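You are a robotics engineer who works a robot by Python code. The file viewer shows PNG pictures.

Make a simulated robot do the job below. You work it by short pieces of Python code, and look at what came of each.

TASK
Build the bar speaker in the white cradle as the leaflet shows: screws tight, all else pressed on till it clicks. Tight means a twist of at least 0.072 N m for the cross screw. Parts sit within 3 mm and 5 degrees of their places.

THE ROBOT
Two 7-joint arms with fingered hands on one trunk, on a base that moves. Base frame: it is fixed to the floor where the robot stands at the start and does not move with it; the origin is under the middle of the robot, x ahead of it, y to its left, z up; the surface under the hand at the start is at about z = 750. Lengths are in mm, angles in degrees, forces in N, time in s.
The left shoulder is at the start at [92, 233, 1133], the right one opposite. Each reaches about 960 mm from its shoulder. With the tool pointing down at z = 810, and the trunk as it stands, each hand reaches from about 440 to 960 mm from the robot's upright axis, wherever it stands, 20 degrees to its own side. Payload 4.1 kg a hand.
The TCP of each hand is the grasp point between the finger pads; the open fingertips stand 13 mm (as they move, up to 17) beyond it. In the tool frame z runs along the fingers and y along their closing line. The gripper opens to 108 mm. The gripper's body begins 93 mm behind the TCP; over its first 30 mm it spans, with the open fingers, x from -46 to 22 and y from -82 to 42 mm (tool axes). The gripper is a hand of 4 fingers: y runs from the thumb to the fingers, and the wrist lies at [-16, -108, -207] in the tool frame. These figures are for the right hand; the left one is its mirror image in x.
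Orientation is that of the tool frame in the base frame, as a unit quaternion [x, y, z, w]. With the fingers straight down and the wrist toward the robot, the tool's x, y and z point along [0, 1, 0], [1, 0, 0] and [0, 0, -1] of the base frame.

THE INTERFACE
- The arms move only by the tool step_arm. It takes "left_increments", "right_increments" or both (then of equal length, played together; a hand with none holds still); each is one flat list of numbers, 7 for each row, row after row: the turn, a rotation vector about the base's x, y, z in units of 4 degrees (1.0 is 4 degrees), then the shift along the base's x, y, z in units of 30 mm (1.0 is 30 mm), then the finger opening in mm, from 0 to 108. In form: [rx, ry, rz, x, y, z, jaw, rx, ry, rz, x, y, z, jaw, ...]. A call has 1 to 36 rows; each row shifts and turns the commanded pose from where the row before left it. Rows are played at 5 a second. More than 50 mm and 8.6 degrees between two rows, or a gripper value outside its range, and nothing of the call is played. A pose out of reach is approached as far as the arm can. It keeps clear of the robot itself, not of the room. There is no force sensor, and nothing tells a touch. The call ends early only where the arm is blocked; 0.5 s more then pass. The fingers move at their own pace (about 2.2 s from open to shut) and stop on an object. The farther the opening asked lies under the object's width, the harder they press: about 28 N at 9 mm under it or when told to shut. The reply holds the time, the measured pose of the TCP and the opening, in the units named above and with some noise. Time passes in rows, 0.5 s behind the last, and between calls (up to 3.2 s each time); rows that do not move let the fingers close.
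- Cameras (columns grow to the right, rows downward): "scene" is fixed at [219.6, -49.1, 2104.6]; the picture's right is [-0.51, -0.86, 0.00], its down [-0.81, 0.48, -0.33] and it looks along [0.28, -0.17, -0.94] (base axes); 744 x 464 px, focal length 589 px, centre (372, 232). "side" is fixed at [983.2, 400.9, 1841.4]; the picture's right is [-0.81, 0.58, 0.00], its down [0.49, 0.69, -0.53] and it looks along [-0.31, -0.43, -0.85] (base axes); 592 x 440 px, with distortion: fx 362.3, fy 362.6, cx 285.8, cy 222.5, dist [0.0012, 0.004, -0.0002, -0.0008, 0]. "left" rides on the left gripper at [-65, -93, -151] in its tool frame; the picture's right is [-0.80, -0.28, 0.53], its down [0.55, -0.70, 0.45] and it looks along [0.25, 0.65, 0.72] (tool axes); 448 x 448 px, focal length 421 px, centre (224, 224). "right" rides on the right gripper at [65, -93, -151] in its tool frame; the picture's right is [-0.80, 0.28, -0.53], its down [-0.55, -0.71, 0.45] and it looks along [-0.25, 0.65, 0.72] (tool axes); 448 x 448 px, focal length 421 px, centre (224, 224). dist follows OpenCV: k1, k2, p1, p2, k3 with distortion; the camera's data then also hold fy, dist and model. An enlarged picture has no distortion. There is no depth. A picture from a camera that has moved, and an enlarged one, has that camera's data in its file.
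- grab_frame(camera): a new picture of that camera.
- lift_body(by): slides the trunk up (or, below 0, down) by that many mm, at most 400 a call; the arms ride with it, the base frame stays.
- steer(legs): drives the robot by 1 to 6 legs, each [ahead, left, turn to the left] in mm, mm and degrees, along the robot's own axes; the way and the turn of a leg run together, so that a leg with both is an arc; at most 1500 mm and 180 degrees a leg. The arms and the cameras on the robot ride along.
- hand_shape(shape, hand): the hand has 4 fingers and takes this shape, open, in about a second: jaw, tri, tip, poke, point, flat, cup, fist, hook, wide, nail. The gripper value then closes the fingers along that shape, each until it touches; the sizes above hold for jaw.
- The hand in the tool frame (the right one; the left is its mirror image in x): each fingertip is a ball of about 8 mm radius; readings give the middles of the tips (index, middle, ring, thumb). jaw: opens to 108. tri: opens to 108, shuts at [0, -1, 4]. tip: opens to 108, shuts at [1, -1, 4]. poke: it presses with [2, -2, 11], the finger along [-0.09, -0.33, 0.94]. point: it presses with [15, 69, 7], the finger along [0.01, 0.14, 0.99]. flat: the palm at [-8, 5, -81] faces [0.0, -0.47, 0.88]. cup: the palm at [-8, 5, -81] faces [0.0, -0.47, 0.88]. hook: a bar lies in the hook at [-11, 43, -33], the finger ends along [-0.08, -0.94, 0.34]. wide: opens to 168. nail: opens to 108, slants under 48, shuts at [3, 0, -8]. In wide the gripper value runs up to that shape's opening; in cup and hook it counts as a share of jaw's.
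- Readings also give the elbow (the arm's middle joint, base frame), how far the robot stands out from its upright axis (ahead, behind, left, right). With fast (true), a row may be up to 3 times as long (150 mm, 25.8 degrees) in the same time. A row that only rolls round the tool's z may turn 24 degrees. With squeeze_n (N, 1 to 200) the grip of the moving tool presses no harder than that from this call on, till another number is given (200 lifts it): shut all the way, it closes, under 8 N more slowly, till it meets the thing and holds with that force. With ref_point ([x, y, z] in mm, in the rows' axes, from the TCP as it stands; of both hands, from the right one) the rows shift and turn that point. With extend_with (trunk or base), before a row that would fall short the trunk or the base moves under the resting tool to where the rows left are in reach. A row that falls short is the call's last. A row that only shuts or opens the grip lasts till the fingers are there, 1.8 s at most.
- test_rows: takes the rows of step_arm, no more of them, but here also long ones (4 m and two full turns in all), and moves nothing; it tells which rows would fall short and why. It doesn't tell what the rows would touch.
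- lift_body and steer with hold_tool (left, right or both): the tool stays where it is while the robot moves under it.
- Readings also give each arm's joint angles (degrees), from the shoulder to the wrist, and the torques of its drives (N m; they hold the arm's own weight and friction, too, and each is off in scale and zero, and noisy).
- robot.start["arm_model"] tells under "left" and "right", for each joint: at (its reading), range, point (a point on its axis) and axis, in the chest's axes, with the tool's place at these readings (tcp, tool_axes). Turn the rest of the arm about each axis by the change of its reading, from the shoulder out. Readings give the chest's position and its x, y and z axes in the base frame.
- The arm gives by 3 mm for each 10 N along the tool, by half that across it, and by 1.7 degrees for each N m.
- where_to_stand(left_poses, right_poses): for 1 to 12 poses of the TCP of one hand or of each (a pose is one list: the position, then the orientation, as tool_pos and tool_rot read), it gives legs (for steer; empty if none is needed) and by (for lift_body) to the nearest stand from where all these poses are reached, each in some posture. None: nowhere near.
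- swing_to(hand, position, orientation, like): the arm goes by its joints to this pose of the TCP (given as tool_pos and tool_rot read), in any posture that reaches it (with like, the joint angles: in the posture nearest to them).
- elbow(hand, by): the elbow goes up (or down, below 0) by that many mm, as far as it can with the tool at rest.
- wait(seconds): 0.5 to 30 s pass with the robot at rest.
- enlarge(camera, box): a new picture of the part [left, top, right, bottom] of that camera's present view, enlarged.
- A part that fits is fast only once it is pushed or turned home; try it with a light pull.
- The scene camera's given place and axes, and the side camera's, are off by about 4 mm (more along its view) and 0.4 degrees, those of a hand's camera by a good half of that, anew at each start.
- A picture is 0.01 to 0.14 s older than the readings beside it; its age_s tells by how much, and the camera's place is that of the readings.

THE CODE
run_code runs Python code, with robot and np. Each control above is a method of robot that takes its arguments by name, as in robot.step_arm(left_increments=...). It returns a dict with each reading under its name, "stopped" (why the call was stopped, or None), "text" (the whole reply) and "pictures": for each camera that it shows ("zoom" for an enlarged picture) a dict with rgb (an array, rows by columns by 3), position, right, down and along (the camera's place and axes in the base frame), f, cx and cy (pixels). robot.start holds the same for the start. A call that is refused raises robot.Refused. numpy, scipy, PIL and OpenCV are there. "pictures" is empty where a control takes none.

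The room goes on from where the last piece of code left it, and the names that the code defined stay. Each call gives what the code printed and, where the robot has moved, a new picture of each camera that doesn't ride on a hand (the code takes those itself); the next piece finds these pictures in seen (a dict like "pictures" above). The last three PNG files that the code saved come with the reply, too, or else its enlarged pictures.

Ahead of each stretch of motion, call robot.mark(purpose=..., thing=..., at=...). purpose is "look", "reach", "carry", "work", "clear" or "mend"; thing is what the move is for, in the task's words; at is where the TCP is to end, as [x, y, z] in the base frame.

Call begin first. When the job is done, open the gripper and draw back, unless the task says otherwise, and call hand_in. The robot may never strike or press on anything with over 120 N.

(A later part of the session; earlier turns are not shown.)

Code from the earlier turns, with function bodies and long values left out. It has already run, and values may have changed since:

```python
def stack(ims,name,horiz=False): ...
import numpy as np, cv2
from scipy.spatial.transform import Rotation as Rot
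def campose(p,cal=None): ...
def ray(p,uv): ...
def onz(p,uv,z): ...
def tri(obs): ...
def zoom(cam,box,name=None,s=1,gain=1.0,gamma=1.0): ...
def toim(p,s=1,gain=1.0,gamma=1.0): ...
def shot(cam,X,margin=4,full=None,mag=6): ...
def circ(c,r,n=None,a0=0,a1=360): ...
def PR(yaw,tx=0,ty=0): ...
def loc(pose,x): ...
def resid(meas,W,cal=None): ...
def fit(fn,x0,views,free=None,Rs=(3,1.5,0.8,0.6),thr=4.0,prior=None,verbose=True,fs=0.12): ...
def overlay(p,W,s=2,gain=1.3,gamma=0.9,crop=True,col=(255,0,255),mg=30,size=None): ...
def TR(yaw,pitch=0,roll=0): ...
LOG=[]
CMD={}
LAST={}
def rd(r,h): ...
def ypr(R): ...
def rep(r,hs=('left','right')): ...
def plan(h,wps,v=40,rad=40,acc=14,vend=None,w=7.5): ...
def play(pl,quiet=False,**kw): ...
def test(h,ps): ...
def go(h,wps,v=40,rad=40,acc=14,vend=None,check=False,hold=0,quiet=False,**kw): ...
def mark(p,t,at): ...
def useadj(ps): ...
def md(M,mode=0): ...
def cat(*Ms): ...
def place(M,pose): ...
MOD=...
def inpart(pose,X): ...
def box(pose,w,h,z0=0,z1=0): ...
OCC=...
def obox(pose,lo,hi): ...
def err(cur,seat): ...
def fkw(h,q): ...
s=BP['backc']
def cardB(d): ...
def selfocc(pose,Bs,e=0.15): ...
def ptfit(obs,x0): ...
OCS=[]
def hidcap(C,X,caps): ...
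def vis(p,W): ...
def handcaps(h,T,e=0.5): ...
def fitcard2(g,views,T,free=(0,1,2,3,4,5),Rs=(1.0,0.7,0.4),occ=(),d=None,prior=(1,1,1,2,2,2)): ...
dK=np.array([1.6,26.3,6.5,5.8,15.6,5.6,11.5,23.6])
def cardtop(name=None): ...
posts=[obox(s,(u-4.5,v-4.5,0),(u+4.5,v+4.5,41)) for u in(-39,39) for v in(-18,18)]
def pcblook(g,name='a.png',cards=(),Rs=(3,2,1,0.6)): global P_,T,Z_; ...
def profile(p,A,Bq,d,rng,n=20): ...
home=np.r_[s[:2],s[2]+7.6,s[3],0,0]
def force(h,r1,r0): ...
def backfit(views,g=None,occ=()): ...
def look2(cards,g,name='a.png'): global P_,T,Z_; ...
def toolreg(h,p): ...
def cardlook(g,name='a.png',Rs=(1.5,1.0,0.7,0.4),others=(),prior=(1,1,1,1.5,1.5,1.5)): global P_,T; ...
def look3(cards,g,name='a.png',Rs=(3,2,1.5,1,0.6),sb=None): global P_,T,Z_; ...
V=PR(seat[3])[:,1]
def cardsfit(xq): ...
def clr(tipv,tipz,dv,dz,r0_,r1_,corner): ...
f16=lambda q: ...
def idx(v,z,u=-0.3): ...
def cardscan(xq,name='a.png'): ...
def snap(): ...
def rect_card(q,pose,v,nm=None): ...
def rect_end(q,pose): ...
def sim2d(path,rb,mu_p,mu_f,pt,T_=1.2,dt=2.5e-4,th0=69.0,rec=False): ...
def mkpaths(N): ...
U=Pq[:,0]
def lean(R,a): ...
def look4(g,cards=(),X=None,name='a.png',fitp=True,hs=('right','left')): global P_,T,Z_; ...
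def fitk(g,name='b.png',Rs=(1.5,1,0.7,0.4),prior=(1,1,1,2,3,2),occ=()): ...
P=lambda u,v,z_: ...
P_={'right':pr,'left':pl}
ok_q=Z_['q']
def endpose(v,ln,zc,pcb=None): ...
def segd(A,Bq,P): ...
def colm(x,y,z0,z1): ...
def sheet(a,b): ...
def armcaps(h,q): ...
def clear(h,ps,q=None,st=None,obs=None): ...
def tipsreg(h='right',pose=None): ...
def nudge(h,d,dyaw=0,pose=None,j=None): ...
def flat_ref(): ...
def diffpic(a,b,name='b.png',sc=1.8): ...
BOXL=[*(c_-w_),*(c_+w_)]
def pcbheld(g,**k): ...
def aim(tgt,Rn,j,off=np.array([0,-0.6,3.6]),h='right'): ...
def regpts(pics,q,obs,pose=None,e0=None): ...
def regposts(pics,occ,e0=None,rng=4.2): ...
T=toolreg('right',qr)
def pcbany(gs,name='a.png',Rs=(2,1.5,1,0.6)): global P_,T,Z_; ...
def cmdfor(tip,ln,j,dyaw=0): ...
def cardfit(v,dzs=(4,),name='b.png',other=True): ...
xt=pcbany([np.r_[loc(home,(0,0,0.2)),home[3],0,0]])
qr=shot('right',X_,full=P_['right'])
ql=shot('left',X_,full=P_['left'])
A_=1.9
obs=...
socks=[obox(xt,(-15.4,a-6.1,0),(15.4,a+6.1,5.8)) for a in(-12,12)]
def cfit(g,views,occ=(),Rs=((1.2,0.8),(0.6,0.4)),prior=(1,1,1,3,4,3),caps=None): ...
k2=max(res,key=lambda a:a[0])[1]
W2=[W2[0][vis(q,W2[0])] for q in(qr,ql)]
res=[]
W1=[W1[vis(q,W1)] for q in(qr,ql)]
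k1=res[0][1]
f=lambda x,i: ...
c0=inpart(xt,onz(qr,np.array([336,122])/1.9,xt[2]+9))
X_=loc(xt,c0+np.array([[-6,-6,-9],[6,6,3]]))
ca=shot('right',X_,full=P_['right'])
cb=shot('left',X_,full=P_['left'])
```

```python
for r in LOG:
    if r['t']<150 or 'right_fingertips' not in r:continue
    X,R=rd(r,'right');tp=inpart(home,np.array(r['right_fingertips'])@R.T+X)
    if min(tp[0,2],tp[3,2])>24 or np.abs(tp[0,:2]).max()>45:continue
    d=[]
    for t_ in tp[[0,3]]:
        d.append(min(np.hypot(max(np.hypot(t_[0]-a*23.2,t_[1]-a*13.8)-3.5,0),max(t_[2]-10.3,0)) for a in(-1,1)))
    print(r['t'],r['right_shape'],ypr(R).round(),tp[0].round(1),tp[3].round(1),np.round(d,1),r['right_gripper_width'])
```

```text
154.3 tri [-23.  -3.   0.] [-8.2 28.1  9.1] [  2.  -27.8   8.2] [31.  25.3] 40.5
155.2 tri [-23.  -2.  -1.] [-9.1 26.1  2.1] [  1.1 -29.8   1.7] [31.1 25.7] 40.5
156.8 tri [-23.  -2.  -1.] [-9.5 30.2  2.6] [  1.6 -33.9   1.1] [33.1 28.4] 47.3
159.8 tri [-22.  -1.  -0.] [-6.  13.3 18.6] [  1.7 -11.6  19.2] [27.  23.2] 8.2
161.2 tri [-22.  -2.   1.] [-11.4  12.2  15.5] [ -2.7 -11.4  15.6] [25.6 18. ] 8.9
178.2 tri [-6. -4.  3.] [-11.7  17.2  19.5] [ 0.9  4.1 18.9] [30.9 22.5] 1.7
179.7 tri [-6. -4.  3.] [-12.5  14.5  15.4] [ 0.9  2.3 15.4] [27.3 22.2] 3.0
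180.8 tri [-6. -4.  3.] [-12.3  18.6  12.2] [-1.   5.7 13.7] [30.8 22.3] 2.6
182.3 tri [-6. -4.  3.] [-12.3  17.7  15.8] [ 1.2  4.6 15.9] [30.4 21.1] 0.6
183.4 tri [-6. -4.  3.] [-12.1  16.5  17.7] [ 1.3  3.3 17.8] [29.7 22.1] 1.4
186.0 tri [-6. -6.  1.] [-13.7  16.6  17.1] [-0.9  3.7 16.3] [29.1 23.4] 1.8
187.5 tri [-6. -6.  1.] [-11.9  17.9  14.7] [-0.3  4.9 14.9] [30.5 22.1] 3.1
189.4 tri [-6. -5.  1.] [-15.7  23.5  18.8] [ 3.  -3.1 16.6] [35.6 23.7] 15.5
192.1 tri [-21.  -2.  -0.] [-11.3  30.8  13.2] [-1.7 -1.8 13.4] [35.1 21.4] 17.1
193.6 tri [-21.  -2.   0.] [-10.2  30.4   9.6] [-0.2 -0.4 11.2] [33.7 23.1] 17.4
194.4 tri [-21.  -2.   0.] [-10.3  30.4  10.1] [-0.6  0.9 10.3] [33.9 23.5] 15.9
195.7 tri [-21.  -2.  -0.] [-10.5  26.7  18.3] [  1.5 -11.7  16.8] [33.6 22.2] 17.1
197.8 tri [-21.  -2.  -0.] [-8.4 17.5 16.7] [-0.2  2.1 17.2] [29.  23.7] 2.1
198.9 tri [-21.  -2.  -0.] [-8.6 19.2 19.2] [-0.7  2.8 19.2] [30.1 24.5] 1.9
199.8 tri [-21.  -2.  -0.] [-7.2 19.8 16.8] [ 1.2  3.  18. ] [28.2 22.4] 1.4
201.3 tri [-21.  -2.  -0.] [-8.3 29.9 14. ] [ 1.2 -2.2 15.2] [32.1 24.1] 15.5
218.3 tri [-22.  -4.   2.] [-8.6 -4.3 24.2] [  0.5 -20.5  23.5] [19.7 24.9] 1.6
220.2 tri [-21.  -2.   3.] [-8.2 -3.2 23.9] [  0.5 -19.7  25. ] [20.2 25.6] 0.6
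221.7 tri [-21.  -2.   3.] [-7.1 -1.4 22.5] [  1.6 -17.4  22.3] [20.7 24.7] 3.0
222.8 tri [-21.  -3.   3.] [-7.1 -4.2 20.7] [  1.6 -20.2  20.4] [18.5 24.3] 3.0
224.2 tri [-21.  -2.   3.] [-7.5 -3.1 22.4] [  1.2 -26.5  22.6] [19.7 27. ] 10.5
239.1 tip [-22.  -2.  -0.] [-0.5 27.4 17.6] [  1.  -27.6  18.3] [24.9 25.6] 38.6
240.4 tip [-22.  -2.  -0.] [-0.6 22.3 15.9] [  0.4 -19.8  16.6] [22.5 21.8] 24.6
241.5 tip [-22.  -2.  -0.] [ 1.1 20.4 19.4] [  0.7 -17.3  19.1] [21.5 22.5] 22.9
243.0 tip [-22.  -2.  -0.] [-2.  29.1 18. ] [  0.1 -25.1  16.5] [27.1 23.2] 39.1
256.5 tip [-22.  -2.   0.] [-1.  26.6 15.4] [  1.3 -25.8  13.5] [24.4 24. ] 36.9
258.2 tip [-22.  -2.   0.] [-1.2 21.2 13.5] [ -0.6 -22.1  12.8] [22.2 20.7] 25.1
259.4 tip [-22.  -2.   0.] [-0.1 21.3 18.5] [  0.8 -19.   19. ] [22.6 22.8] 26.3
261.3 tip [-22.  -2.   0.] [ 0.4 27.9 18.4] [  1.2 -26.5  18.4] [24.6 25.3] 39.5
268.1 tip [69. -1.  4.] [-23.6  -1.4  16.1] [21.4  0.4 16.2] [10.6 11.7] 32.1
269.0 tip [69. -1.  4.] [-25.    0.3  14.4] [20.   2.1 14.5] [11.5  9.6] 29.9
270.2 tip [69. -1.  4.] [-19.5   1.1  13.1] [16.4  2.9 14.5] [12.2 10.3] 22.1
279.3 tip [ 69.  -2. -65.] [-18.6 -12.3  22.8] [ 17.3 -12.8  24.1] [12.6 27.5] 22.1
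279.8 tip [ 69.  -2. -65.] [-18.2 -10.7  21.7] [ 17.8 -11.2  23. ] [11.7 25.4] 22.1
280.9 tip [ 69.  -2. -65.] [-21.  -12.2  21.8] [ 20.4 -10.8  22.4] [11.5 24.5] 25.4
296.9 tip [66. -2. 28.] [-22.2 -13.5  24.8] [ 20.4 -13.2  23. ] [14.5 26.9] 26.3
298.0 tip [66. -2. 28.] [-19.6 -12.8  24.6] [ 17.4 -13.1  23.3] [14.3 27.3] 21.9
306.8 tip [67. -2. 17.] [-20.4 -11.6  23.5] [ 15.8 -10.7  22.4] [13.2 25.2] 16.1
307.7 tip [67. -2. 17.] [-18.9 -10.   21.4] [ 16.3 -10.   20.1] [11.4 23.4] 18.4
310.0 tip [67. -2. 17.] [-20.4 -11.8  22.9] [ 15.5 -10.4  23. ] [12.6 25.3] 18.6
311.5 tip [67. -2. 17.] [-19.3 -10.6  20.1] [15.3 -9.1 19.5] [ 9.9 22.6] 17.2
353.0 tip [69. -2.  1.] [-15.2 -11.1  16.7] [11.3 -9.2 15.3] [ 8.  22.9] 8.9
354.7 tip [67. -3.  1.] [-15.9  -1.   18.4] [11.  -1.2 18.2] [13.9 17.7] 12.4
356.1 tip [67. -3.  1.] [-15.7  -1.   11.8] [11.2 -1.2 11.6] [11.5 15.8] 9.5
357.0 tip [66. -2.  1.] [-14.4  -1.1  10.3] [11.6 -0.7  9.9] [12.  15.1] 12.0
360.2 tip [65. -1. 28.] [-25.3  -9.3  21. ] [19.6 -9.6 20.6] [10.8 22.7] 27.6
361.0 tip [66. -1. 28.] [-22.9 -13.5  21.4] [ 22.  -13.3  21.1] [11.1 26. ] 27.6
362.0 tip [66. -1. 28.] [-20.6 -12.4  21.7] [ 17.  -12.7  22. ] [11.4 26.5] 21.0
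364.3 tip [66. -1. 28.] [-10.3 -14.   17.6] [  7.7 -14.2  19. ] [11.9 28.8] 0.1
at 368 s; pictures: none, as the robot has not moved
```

```python
def fingercl(h,Tt,extra=()):
    P=np.vstack([loc(s,np.c_[np.full(22,a),np.full(22,b),np.linspace(0,42,22)]) for a in(-39,39) for b in(-18,18)])
    C1=loc(k1,[(a,0,z) for a in np.linspace(-12,12,7) for z in np.linspace(6,26.3,5)])
    cs=handcaps(h,Tt,0)
    return [round(segd(c[0],c[1],P).min()-4.5-c[2],1) for c in cs],round(min(segd(c[0],c[1],C1).min()-1-c[2] for c in cs),1)
off=np.array([-0.75,-0.7,3.5])
for ln in(25,30,35,40,45):
    R=lean(TR(xt[3]+90+0.4,-1.2,0),ln)@Rot.from_euler('z',-1.2,degrees=True).as_matrix()
    for z in(17,14.3):
        Tt=(loc(xt,(1.6,-15.6,z))-R@off,R);print(ln,z,fingercl('right',Tt),inpart(xt,np.array(LAST['right_fingertips'])[[0,3]]@R.T+Tt[0]).round(1).tolist())
```

```text
25 17 ([np.float64(-0.8), np.float64(-3.8), np.float64(-2.2), np.float64(14.0), np.float64(29.3), np.float64(12.3), np.float64(11.3), np.float64(28.1), np.float64(7.0), np.float64(6.0), np.float64(-0.6), np.float64(-3.5), np.float64(-0.8), np.float64(12.9), np.float64(11.9), np.float64(33.9)], np.float64(13.8)) [[-20.6, -16.4, 17.8], [23.8, -14.8, 16.2]]
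25 14.3 ([np.float64(-0.8), np.float64(-3.8), np.float64(-2.4), np.float64(11.7), np.float64(27.5), np.float64(10.2), np.float64(9.2), np.float64(27.1), np.float64(5.4), np.float64(4.4), np.float64(-0.6), np.float64(-3.8), np.float64(-0.8), np.float64(10.3), np.float64(9.3), np.float64(31.4)], np.float64(11.7)) [[-20.6, -16.4, 15.1], [23.8, -14.8, 13.5]]
30 17 ([np.float64(-0.0), np.float64(-3.0), np.float64(-1.1), np.float64(14.4), np.float64(27.3), np.float64(9.7), np.float64(8.7), np.float64(27.6), np.float64(6.1), np.float64(5.1), np.float64(-0.0), np.float64(-2.2), np.float64(0.6), np.float64(9.8), np.float64(8.8), np.float64(31.5)], np.float64(12.7)) [[-20.6, -16.4, 17.9], [23.8, -14.8, 16.1]]
30 14.3 ([np.float64(-0.0), np.float64(-3.0), np.float64(-1.1), np.float64(12.3), np.float64(25.7), np.float64(7.6), np.float64(6.6), np.float64(26.7), np.float64(4.9), np.float64(3.9), np.float64(0.0), np.float64(-2.3), np.float64(0.6), np.float64(7.1), np.float64(6.1), np.float64(29.1)], np.float64(10.9)) [[-20.6, -16.4, 15.2], [23.8, -14.8, 13.4]]
35 17 ([np.float64(0.8), np.float64(-2.2), np.float64(-0.2), np.float64(11.1), np.float64(25.7), np.float64(7.3), np.float64(6.3), np.float64(27.3), np.float64(5.8), np.float64(4.8), np.float64(0.4), np.float64(-0.8), np.float64(2.0), np.float64(6.7), np.float64(5.7), np.float64(29.4)], np.float64(11.7)) [[-20.6, -16.3, 18.0], [23.8, -14.9, 16.0]]
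35 14.3 ([np.float64(0.8), np.float64(-2.2), np.float64(-0.2), np.float64(8.9), np.float64(24.2), np.float64(5.3), np.float64(4.3), np.float64(26.7), np.float64(5.2), np.float64(4.2), np.float64(0.4), np.float64(-0.9), np.float64(0.7), np.float64(4.1), np.float64(3.1), np.float64(27.1)], np.float64(9.0)) [[-20.6, -16.3, 15.3], [23.8, -14.9, 13.3]]
40 17 ([np.float64(1.6), np.float64(-1.4), np.float64(0.6), np.float64(7.9), np.float64(24.3), np.float64(5.2), np.float64(4.2), np.float64(27.4), np.float64(6.3), np.float64(5.3), np.float64(0.7), np.float64(0.6), np.float64(-0.7), np.float64(3.9), np.float64(2.9), np.float64(27.7)], np.float64(9.6)) [[-20.6, -16.2, 18.0], [23.8, -15.0, 16.0]]
40 14.3 ([np.float64(1.6), np.float64(-1.4), np.float64(0.6), np.float64(5.5), np.float64(23.1), np.float64(3.5), np.float64(2.5), np.float64(27.1), np.float64(6.3), np.float64(5.3), np.float64(0.7), np.float64(0.6), np.float64(-2.5), np.float64(1.2), np.float64(0.2), np.float64(25.6)], np.float64(7.2)) [[-20.6, -16.2, 15.3], [23.8, -15.0, 13.3]]
45 17 ([np.float64(2.2), np.float64(-0.6), np.float64(1.4), np.float64(4.6), np.float64(23.4), np.float64(3.6), np.float64(2.6), np.float64(27.9), np.float64(7.3), np.float64(6.3), np.float64(1.0), np.float64(1.7), np.float64(-3.8), np.float64(1.3), np.float64(0.3), np.float64(26.3)], np.float64(7.9)) [[-20.6, -16.1, 18.1], [23.8, -15.1, 15.9]]
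45 14.3 ([np.float64(2.2), np.float64(-0.6), np.float64(1.4), np.float64(2.1), np.float64(22.4), np.float64(2.3), np.float64(1.3), np.float64(27.8), np.float64(7.4), np.float64(6.4), np.float64(0.9), np.float64(1.7), np.float64(-5.7), np.float64(-1.2), np.float64(-2.2), np.float64(24.4)], np.float64(5.7)) [[-20.6, -16.1, 15.4], [23.8, -15.1, 13.2]]
at 368 s; pictures: none, as the robot has not moved
```

```python
Rk=lean(TR(xt[3]+90-2.0,-0.9,0),37)
off=np.array([-0.5,-0.7,3.5])
w1=aim(loc(xt,(1.6,-13.5,36)),Rk,23.5,off);w2=aim(loc(xt,(1.6,-15.6,23)),Rk,23.5,off)
print(inpart(xt,np.array([[0,20,3.7],[-1,-21.3,3.3]])@Rk.T+loc(xt,(1.6,-15.6,23))-Rk@off))
ps=plan('right',[w1,w2],v=5,rad=3,w=25);print(len(ps),test('right',ps));clear('right',ps)
mark('mend','red card',w2[0]-[0,0,7])
play({'right':ps},squeeze_n=3)
xt=pcbany([np.r_[loc(home,(0,0,0.3)),home[3],0,0]])
```

```text
[[-19.1  -15.32  23.09]
 [ 22.2  -15.87  22.91]]
11 every row is in reach
right fingertips at the last pose, as now bent (base frame): [[519.0, -48.0, 801.0], [546.0, -88.0, 840.0], [563.0, -99.0, 836.0], [503.0, -88.0, 801.0]]
clear {'yellow': (106, 1, 5), 'blue': (131, 0, 0), 'leaf1': (140, 1, 10), 'leaf2': (150, 1, 10)} q [ 67.   0. -55.  45. 103. -70. -25.] err 0.0 margin 23 elbow [ 297. -371. 1048.]
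right t 371.0 pos [513.  -69.1 805.1] ypr [66.62  0.27 36.96] err [1.22 0.23 0.98] w 24.4
   tips [[0.0, 18.5, 4.1], [-8.5, -4.3, -50.9], [-26.9, -8.0, -58.8], [-1.0, -21.0, 2.6]] q [68.2, 1.6, -58.6, 45.5, 107.8, -67.9, -25.8] chest 1193.5
reg [ 0.08  0.1   0.05 -0.17 -2.62  0.41] 65 / 68
reg [ 0.08 -0.08 -0.09 -0.23 -0.92 -1.11] 121 / 126
49 [ 0.07  0.01  0.18  0.24  0.09 -0.13]
tips in home [[-17.8, -16.2, 22.6], [21.7, -15.8, 23.4]] in pcb [[-17.9, -16.1, 22.5], [21.6, -15.9, 23.2]]
at 371 s; pictures: scene, side, a.png
```

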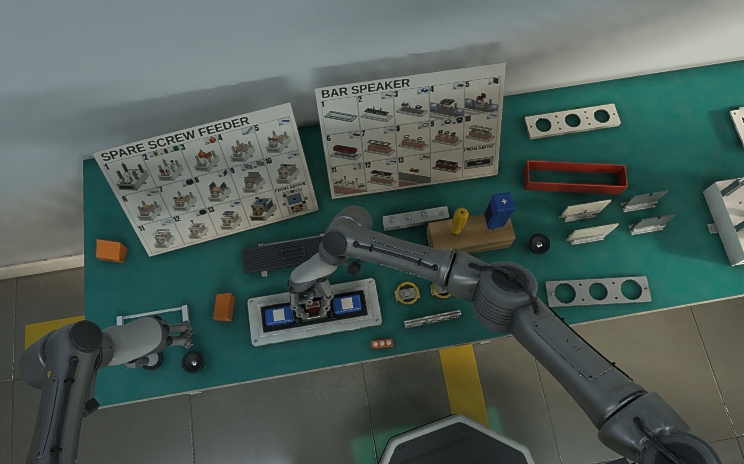

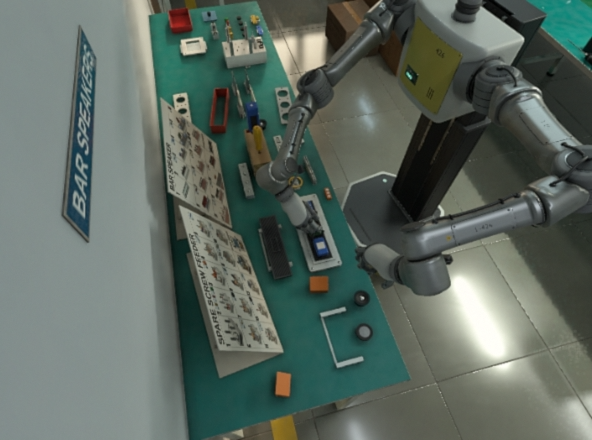

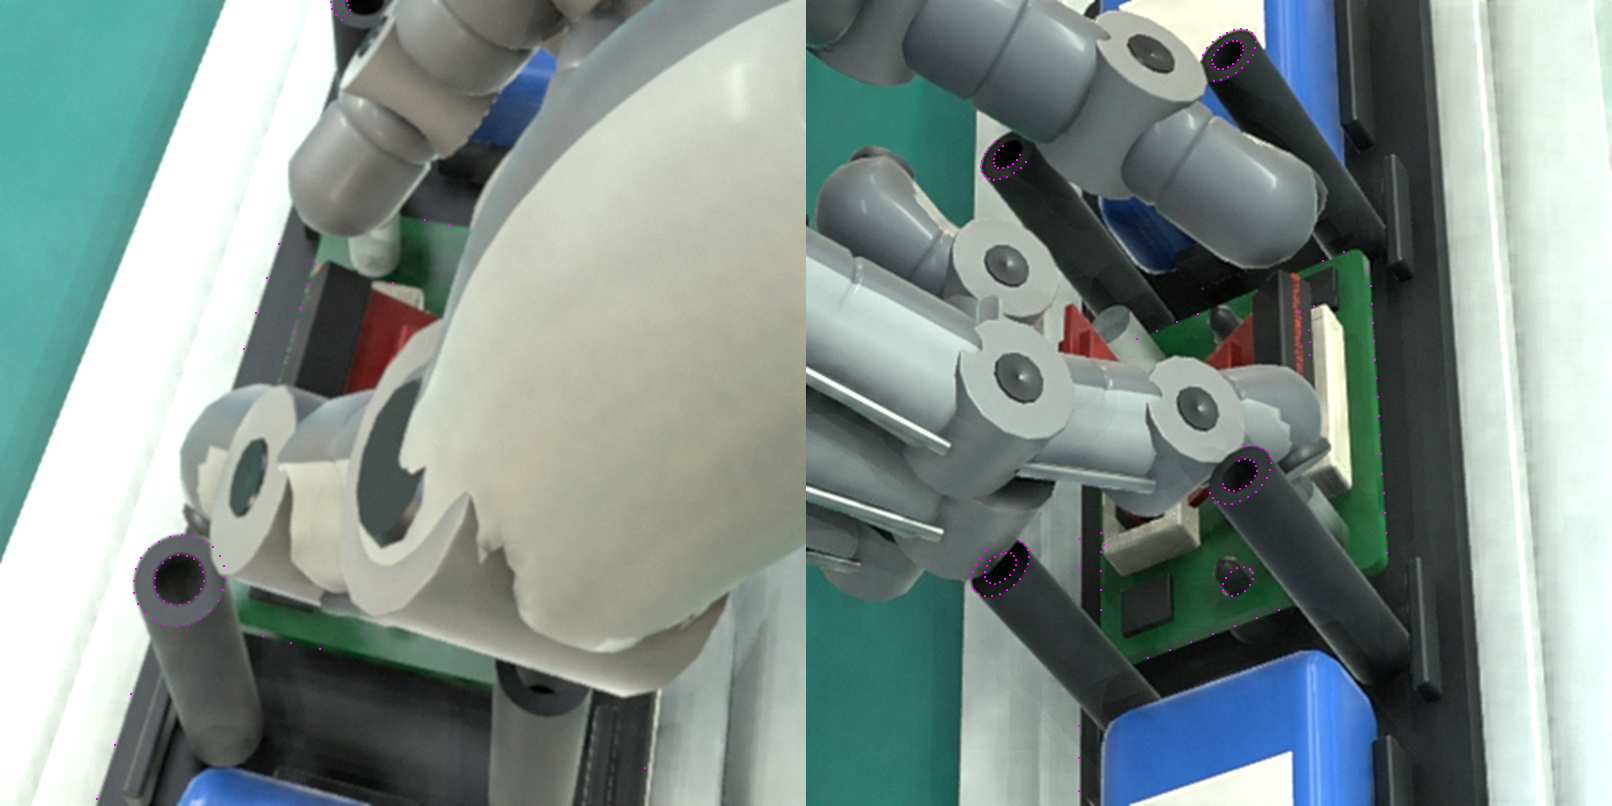

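```python
r0=LOG[-1];za=zoom('left',BOXL)
X,R,J=CMD['right'];Q=Rot.from_rotvec(np.radians(2.5)*V).as_matrix()
go('right',[(X+PR(s[3])@np.array([0.0,0.3,-6.9]),Q@R,J)],v=1.5,squeeze_n=3)
print(force('right',LAST,r0))
xt=pcbany([np.r_[loc(home,(0,0,0.3)),home[3],0,0]])
X_=loc(xt,np.array([[-30,-26,0],[-8,-4,22]]));ca=shot('right',X_,full=P_['right']);cb=shot('left',X_,full=P_['left'])
stack([toim(ca,1.7,2),toim(cb,1.7,2)],'b.png',True)
```

```text
right t 372.5 pos [513.1 -68.1 800.3] ypr [66.79 -2.37 37.15] err [1.04 1.34 3.08] w 25.8
   tips [[1.0, 18.2, 3.8], [-9.9, -3.7, -51.0], [-26.9, -8.0, -58.8], [-1.0, -21.0, 2.6]] q [67.3, 1.2, -56.9, 44.1, 108.5, -67.7, -29.2] chest 1192.9
[-1.39 -1.06 -7.8 ]
reg [ 0.1   0.1   0.06 -0.63 -2.28 -0.32] 68 / 69
reg [ 0.06 -0.12 -0.1  -0.41 -0.99 -1.07] 105 / 113
50 [ 0.01  0.03  0.27  0.26  0.19 -0.21]
tips in home [[-18.9, -16.4, 20.7], [20.3, -15.3, 18.6]] in pcb [[-18.9, -16.3, 20.5], [20.3, -15.4, 18.4]]
at 372 s; pictures: scene, side, a.png, b.png
```

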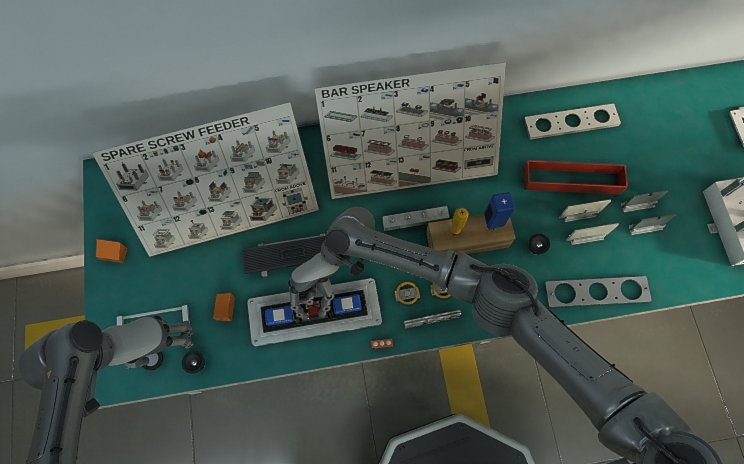

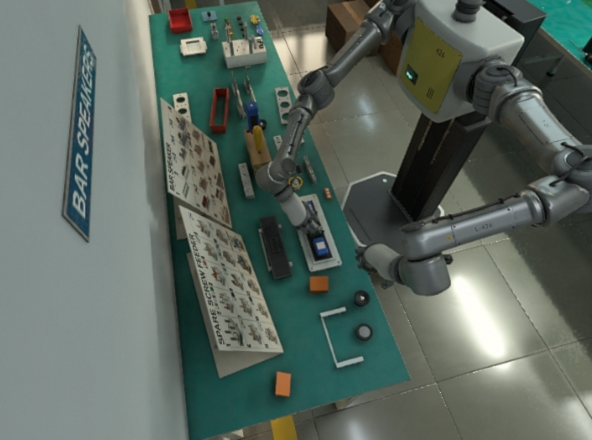

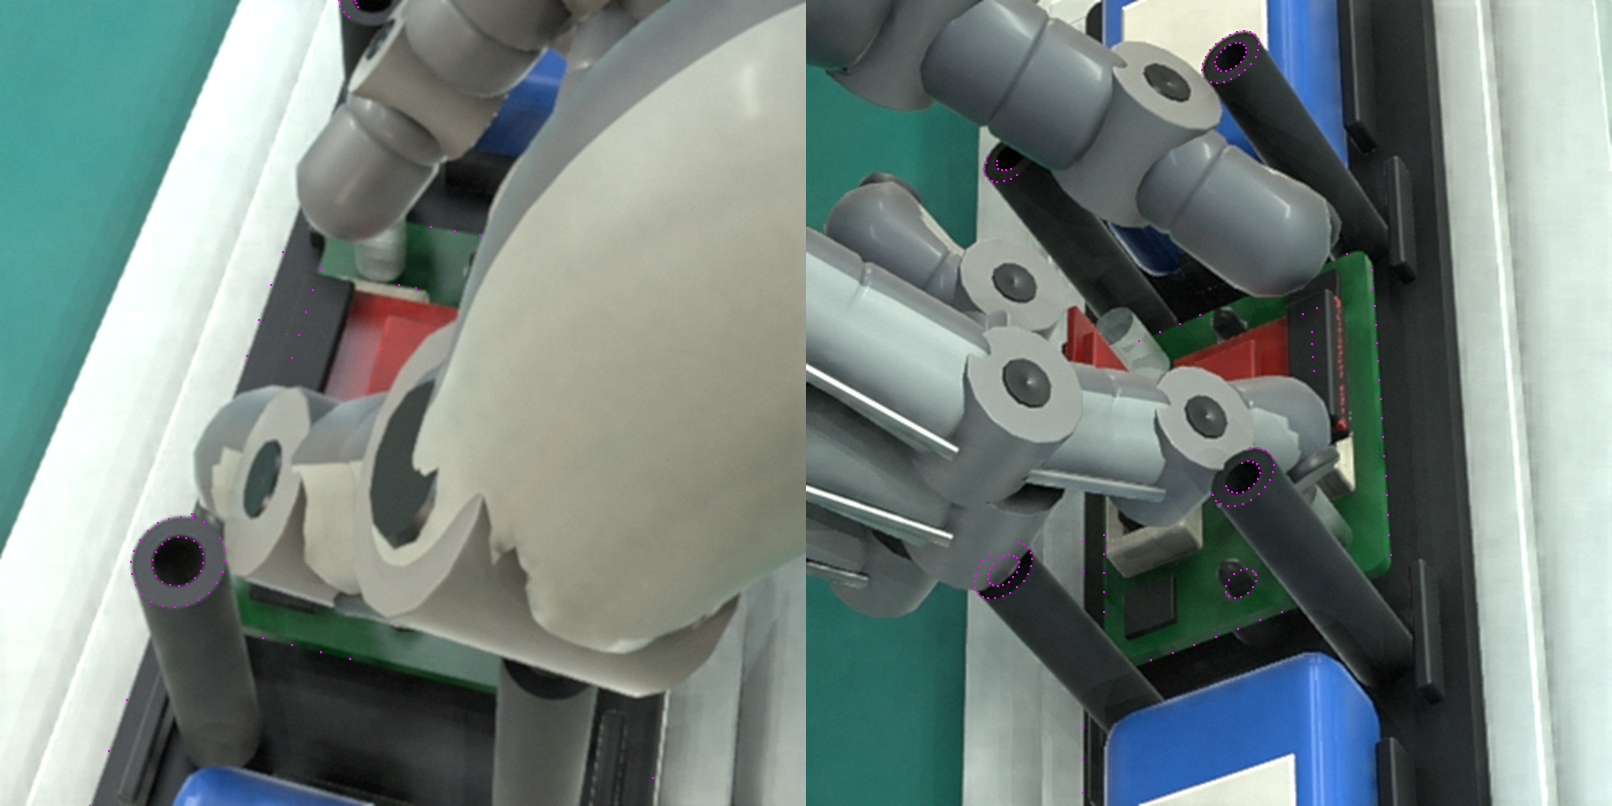

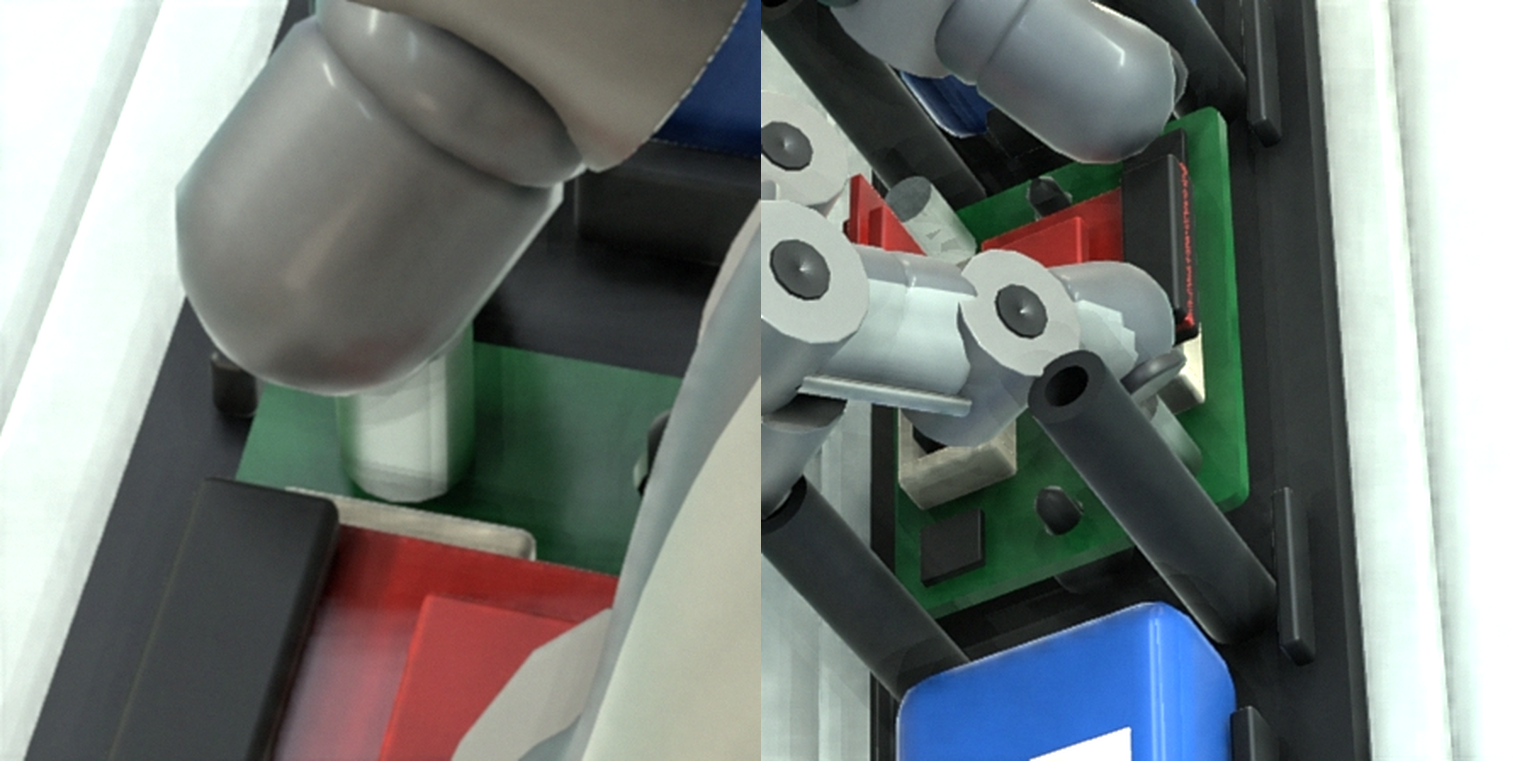

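```python
X_=box(xt,36,50,0,20);qr=shot('right',X_,full=P_['right']);ql=shot('left',X_,full=P_['left']);useadj([qr,ql])
res=[]
for v0 in(-19,-20.5,-22):
  for u0 in(0.5,2):
    g=np.r_[loc(xt,(u0,v0,8.7)),xt[3],-90,0];n,x=cfit(g,(qr,ql),posts);print(n,err(x,xt));res.append((sum(n),x))
k2=max(res,key=lambda a:a[0])[1];OCC[:]=selfocc(k2,cardB(dK))
stack([overlay(q,place(MOD['card'],k2),s=1.9,crop=False,gain=2.2) for q in(qr,ql)],'a.png',True);OCC[:]=[];OCS[:]=[]
```

```text
[14, 35] [  1.01 -19.4    8.72   1.2  -89.38   1.95]
[14, 34] [  1.02 -19.38   8.71   1.35 -89.29   2.06]
[26, 47] [  1.14 -20.5    8.97   1.56 -90.38   2.1 ]
[23, 50] [  1.49 -20.37   9.26   0.05 -87.15   0.44]
[23, 48] [  1.18 -20.52   9.     1.92 -90.55   2.84]
[24, 46] [  1.07 -20.84   8.62   1.82 -88.78   2.19]
at 372 s; pictures: a.png
```

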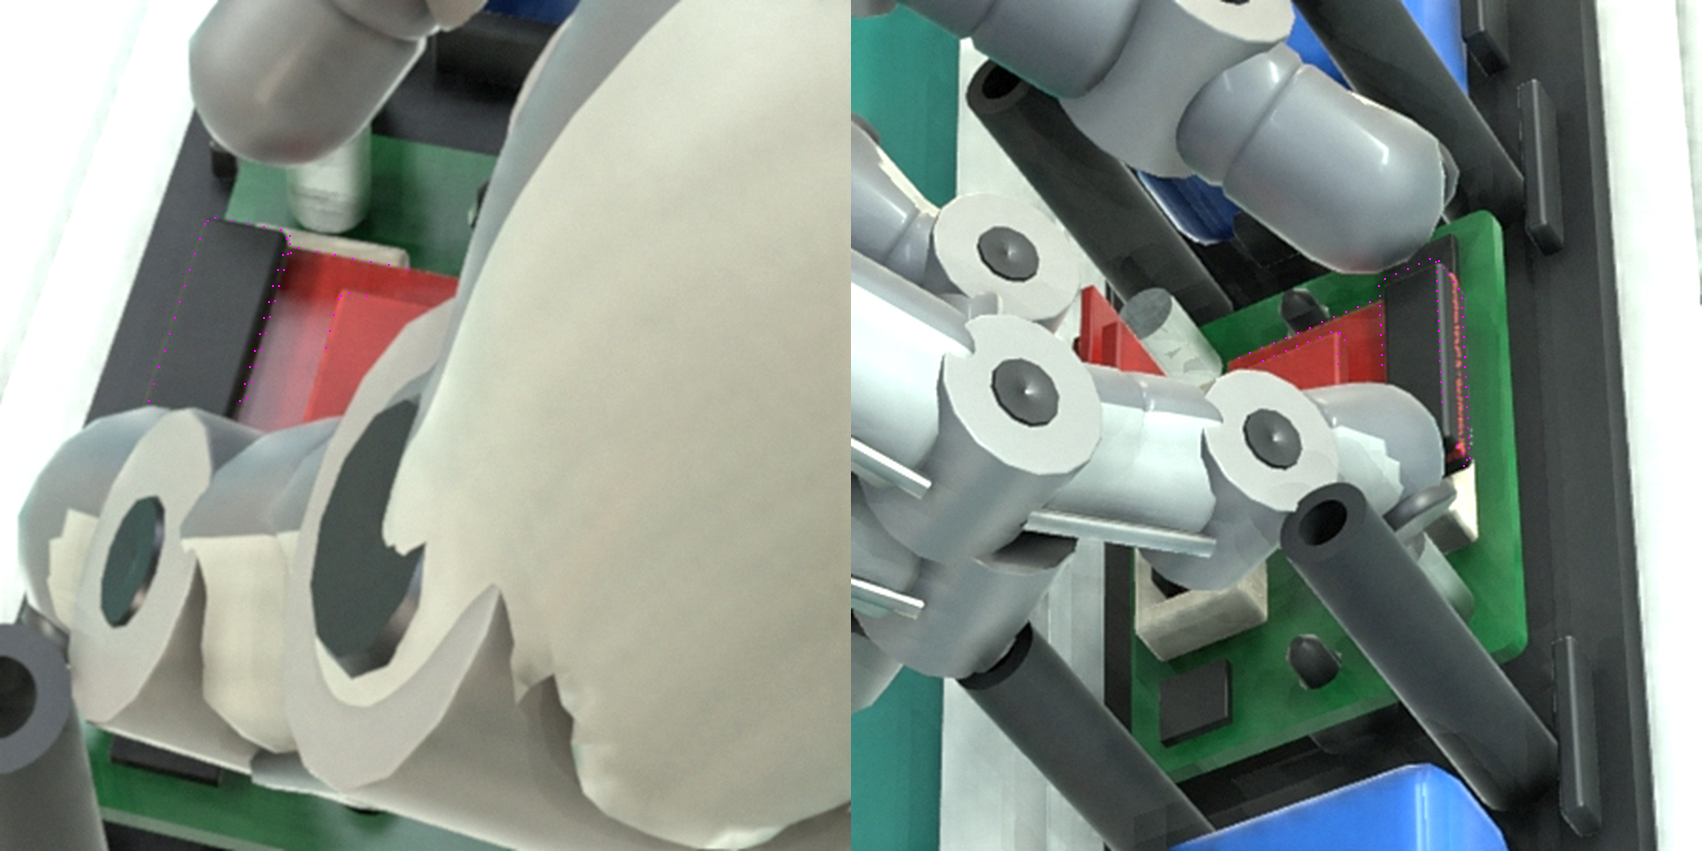

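```python
def wrench(h,r1,r0):
    q=np.array(r1[h+'_joint angles'],float);dt=np.array(r1[h+'_joint torques'])-np.array(r0[h+'_joint torques'])
    X0,R0,_=fkw(h,q);J=[]
    for i in range(7):
        X1,R1,_=fkw(h,q+0.1*np.eye(7)[i]);J.append(np.r_[(X1-X0)/1000,Rot.from_matrix(R1@R0.T).as_rotvec()]/np.radians(0.1))
    J=np.array(J);w=np.array([1/1.5,1/1.5,1/1,1/1,1/0.3,1/0.3,1/0.3]);W=np.linalg.lstsq(J*w[:,None],dt*w,rcond=None)[0]
    Bm=PR(-21.38);F=W[:3]@Bm;M=W[3:]@Bm;return F,M,np.cross(F,M)/(F@F)*1000,dt
print(wrench('right',LOG[-1],LOG[-2]))
tl={r['t']:r for r in LOG}
print(wrench('right',tl[357.0],tl[354.7]))
print(wrench('right',tl[290.2],tl[291.3]))
X_=loc(xt,np.array([[-50,8,28],[-28,28,50]]));cb=shot('left',X_,full=P_['left'])
X_=loc(xt,np.array([[-28,-20,8],[-19,-9,14]]));cc=shot('left',X_,full=P_['left']);useadj([cb,cc])
stack([toim(cb,1.7,2),overlay(cc,place(md(circ((-23.2,-13.8,10.3),3.5,30)),xt),s=1.7,crop=False,gain=2.5)],'a.png',True)
```

```text
(array([ 4.49, -7.94, -5.18]), array([ 1.34,  0.42, -1.8 ]), array([149.64,  10.41, 113.87]), array([-4.07, -0.18, -2.83, -0.96, -0.62,  0.07,  0.01]))
(array([  0.04,  -2.78, -10.63]), array([ 0.83,  0.67, -0.61]), array([ 73.34, -73.02,  19.4 ]), array([-5.25, -0.57, -4.23, -0.99,  0.31, -0.6 , -0.05]))
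(array([ -1.38,  -0.28, -29.78]), array([2.08, 0.75, 0.19]), array([ 24.91, -69.46,  -0.49]), array([-14.11,   0.22,  -7.61,  -3.84,   2.7 ,   0.9 ,  -0.02]))
at 372 s; pictures: a.png
```

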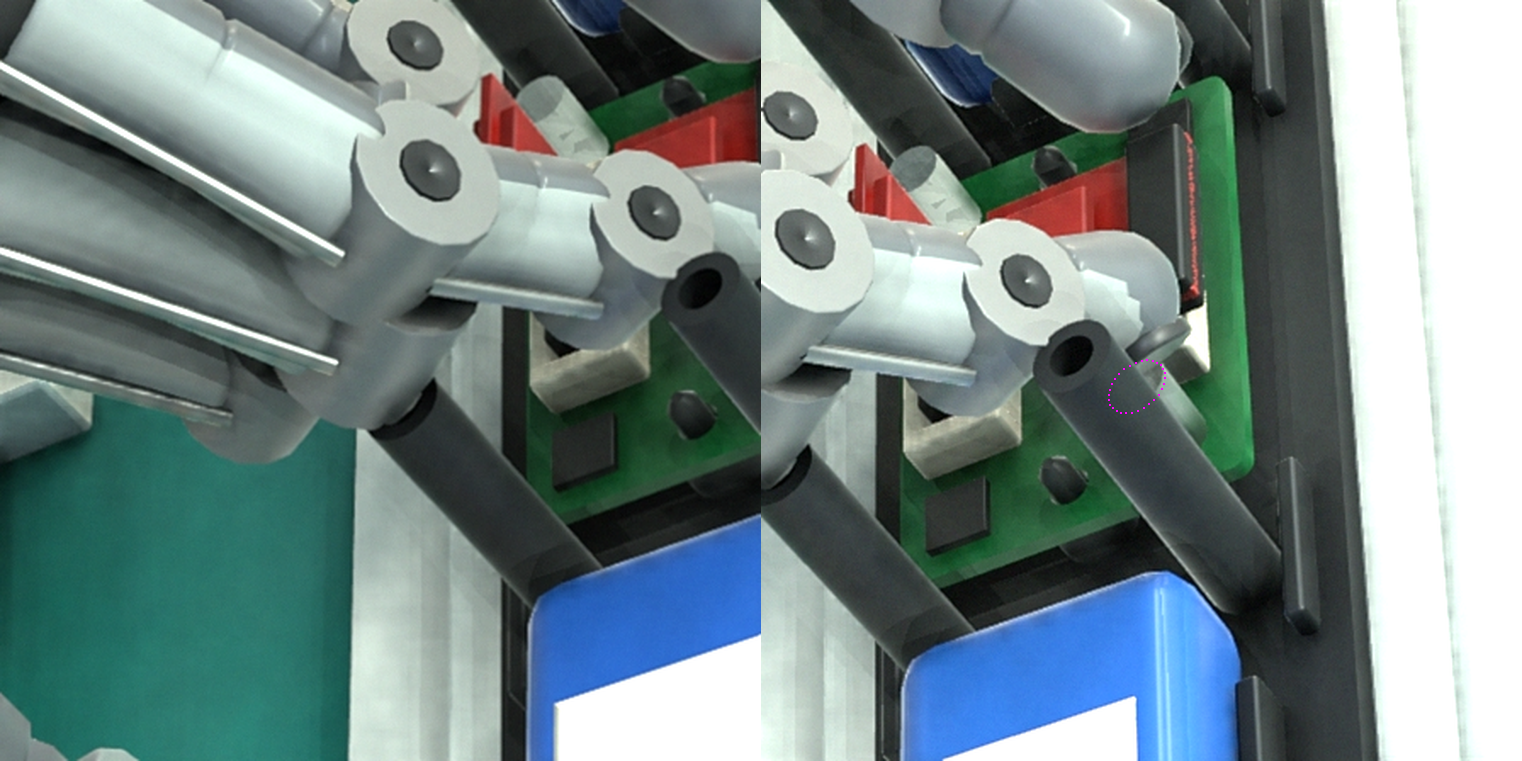

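```python
Xc,Rc,J=CMD['right']
Rn=TR(s[3]+90,0,0)
T=(T[0]-[0,0,3.0],T[1])   # the pose it would have without the load
w0=(Xc+[0,0,12],Rc,J);w1=aim(loc(xt,(1.2,0,62)),Rn,J,np.zeros(3))
mark('mend','red card',w1[0])
go('right',[w0,w1],v=10,rad=6,squeeze_n=200)
rep(robot.hand_shape(shape='nail',hand='right'),('right',));CMD['right']=(*CMD['right'][:2],108)
go('right',[nudge('right',(0,0,-8),j=34)],v=20)
print(LAST['right_fingertips'])
xt=pcbany([np.r_[loc(home,(0,0,0.3)),home[3],0,0]])
tp=np.array(LAST['right_fingertips'])@T[1].T+T[0];X_=np.vstack([tp[[0,3]]+d for d in([0,0,-12],[0,0,40],25*U,-25*U)])
na=shot('right',X_,full=P_['right']);nb=shot('left',X_,full=P_['left']);useadj([na,nb])
stack([toim(na,1.8,1.8),toim(nb,1.8,1.8)],'b.png',True)
```

```text
right t 377.9 pos [526.1 -74.3 840.3] ypr [68.21  0.13  0.09] err [1.81 1.53 0.07] w 22.6
   tips [[-0.4, 18.4, 5.0], [-9.5, -4.9, -50.6], [-26.9, -8.0, -58.8], [-1.4, -20.5, 3.0]] q [72.5, 16.0, -78.3, 86.6, 69.6, -46.5, 5.8] chest 1193.3
right t 378.8 pos [525.9 -74.2 840.3] ypr [68.21  0.13  0.09] err [1.61 1.63 0.07] w 103.5
   tips [[-0.1, 59.3, 4.3], [-9.5, -4.9, -50.6], [-26.9, -8.0, -58.8], [-6.3, -61.4, 2.1]] q [72.5, 16.1, -78.3, 86.7, 69.6, -46.5, 5.8] chest 1193.3
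right t 380.1 pos [525.1 -75.5 832.2] ypr [68.21  0.13  0.09] err [ 0.81  0.33 -0.03] w 48.4
   tips [[1.1, 27.9, -6.8], [-9.5, -4.9, -50.6], [-26.9, -8.0, -58.8], [-0.5, -29.5, -7.6]] q [71.9, 15.7, -78.6, 86.0, 69.3, -46.0, 5.4] chest 1193.6
[[1.1, 27.9, -6.8], [-9.5, -4.9, -50.6], [-26.9, -8.0, -58.8], [-0.5, -29.5, -7.6]]
reg [ 0.02 -0.03  0.01  0.26 -3.33  0.05] 89 / 96
reg [ 0.1  -0.02 -0.03 -0.31 -1.21 -1.15] 146 / 156
118 [-0.11 -0.17  0.3   0.42 -0.2  -0.06]
tips in home [[-26.2, -1.1, 60.9], [31.2, 0.2, 61.8]] in pcb [[-26.1, -0.9, 60.6], [31.3, -0.1, 61.4]]
at 380 s; pictures: scene, side, a.png, b.png
```

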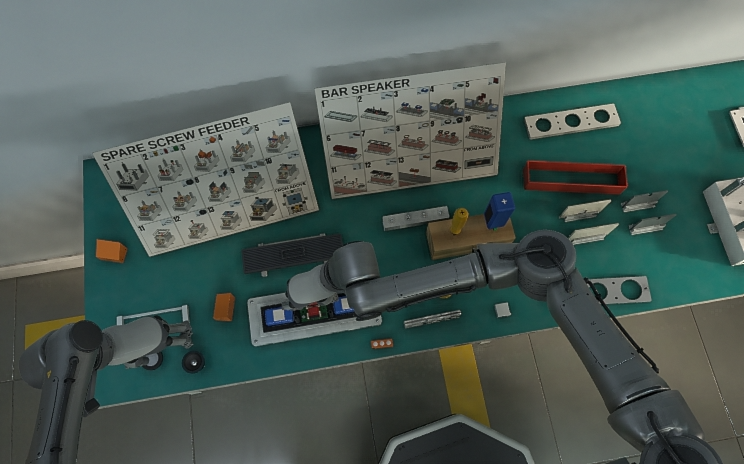

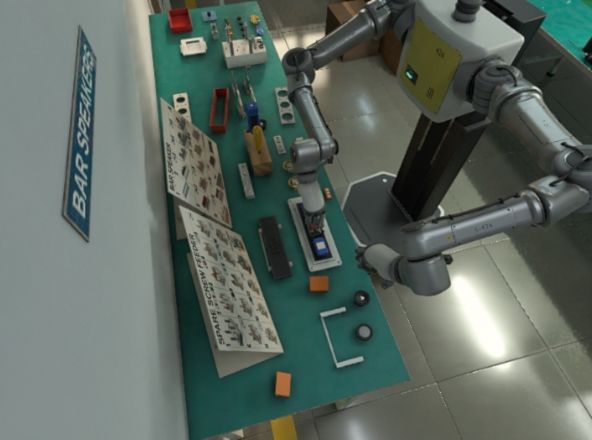

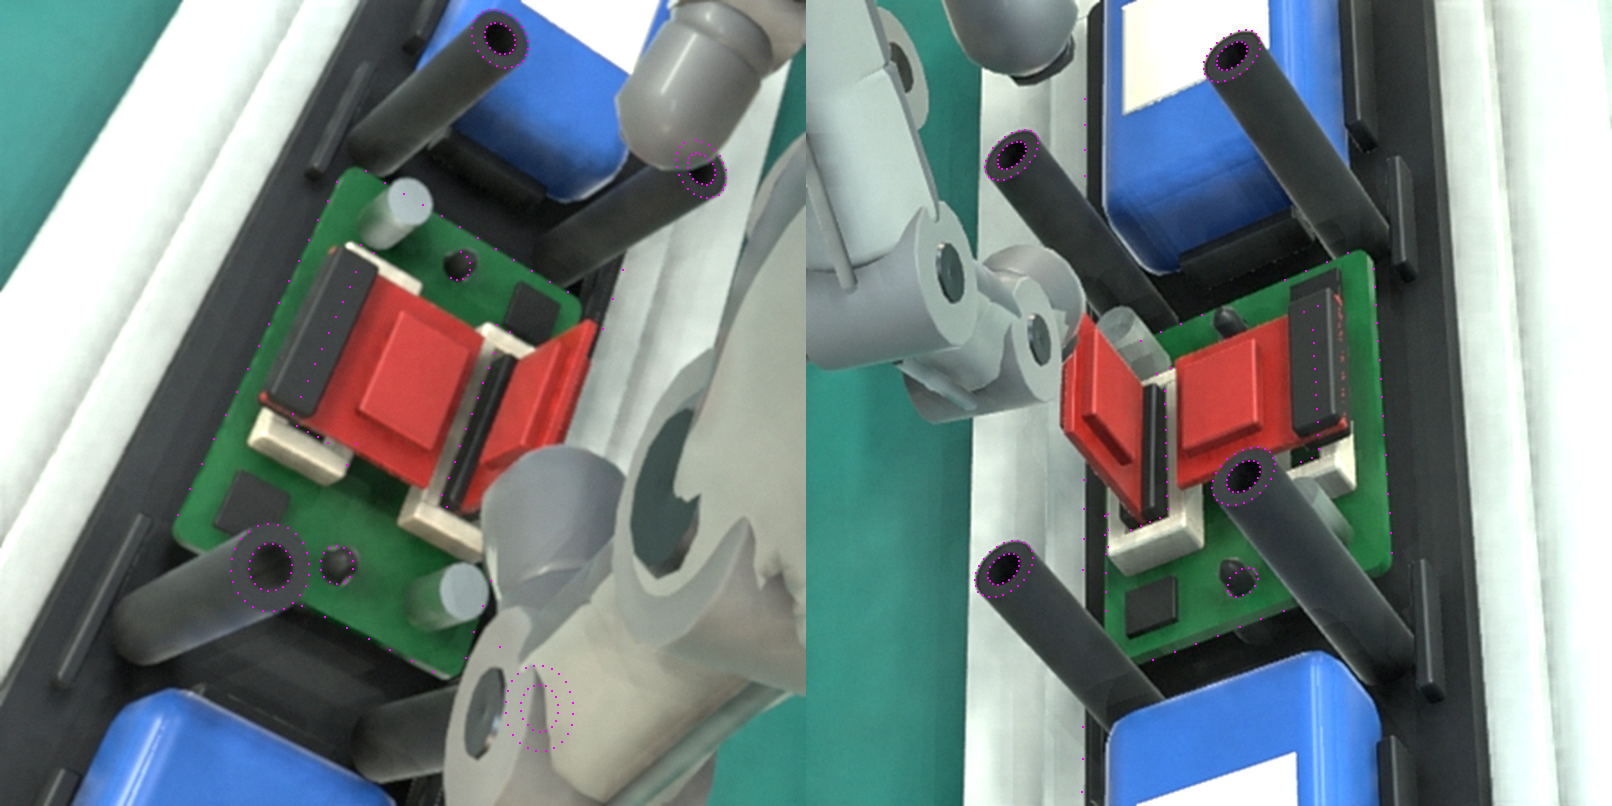

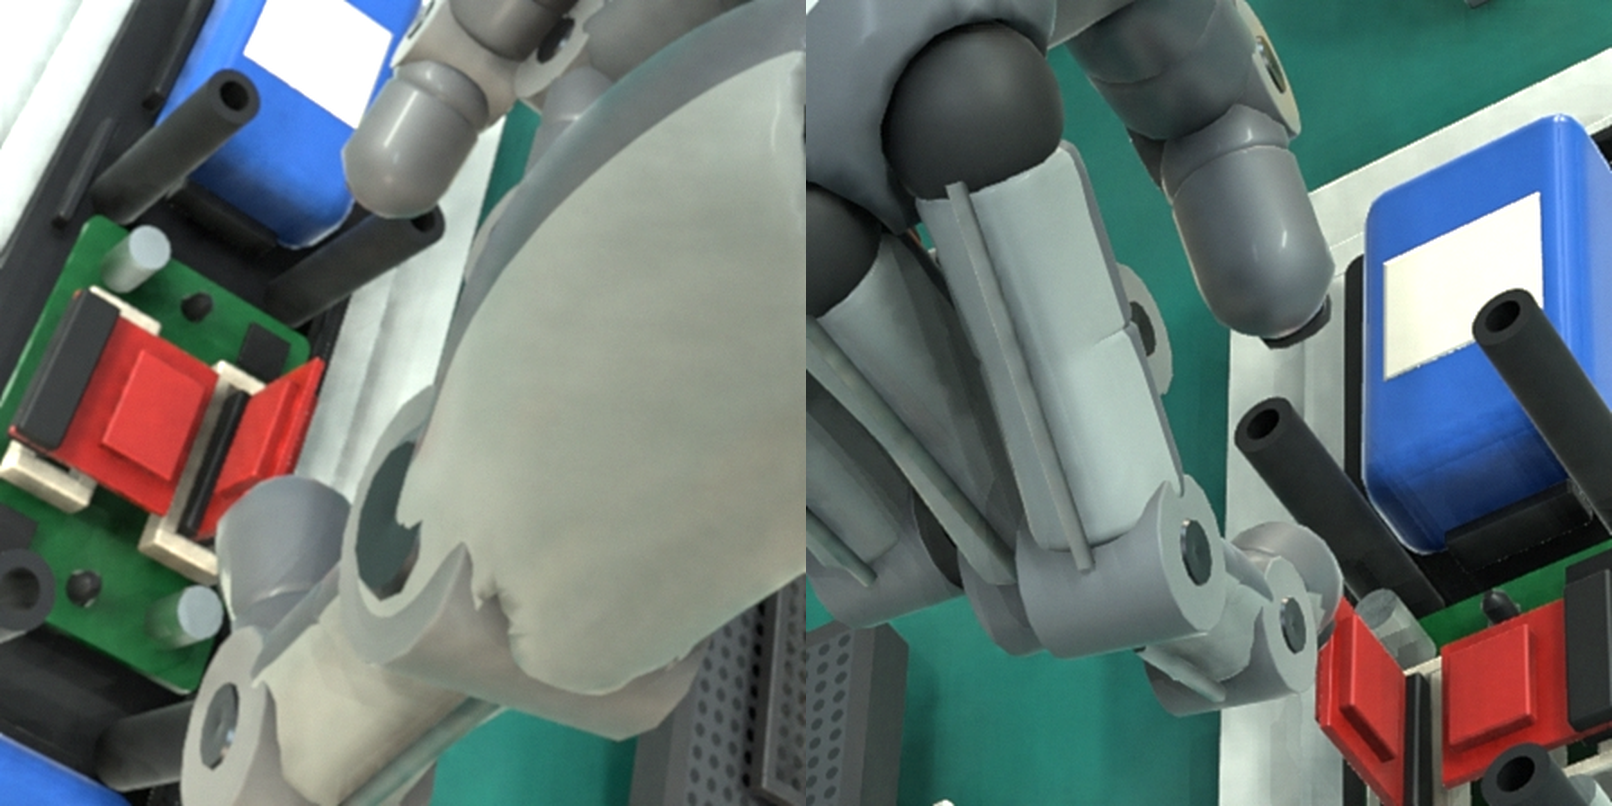

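```python
r=robot.grab_frame(camera='right');print({k:r[k] for k in r if 'finger' in k or 'width' in k or k=='t'})
def ontool(p,uv,x,Tt=None):
    Tt=T if Tt is None else Tt
    C=(campose(p)[0]-Tt[0])@Tt[1];d=ray(p,np.array(uv,float))@Tt[1];return C+(x-C[0])/d[0]*d
L=lambda a,b:(np.array([a-806,b])/1.8);Rr=lambda a,b:np.array([a,b])/1.8
for nm,uv,x in(('thumb nail L',(1270,346),-4),('thumb nail mid',(1297,342),0),('thumb nail R',(1327,316),4.5),('thumb ball',(1262,268),-0.5),('thumb IP cap',(1268,62),10),('index PIP cap',(1195,552),9.5),('index DIP cap',(1294,625),9),('index ball',(1283,578),1),('index MCP',(972,110),9)):
    print(nm,ontool(nb,L(*uv),x).round(1))
for nm,uv,x in(('thumb IP cap',(218,722),10),('thumb MCP cap',(385,520),12),('thumb ball',(285,540),-0.5),('index ball',(402,160),1),('index DIP cap',(412,22),9),('middle DIP cap',(556,42),-1.5)):
    print('R',nm,ontool(na,Rr(*uv),x).round(1))
tp=np.array([[1,22,-7],[-0.5,-23,-7.5]])@T[1].T+T[0]
ims=[]
for c,t_ in(('left',1),('right',0),('right',1)):
    q=shot(c,tp[t_]+np.array([[-12,-12,-12],[12,12,12.]]),full=P_[c]);ims.append(toim(q,1.3,2.2))
stack(ims,'a.png',True)
```

```text
{}
thumb nail L [ -4.  -23.2  -2.2]
thumb nail mid [  0.  -21.5  -2.3]
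thumb nail R [  4.5 -23.3  -2.6]
thumb ball [ -0.5 -27.5 -10.2]
thumb IP cap [ 10.  -41.3 -26.7]
index PIP cap [  9.5  49.9 -37.9]
index DIP cap [  9.   42.4 -16.4]
index ball [ 1.  22.3 -6. ]
index MCP [  9.   25.2 -81.5]
R thumb IP cap [ 10.  -54.7 -27.8]
R thumb MCP cap [ 12.  -42.  -50.8]
R thumb ball [ -0.5 -27.9  -6.6]
R index ball [ 1.  25.5 -7.9]
R index DIP cap [  9.   41.3 -14.5]
R middle DIP cap [ -1.5  32.6 -35. ]
at 380 s; pictures: a.png
```

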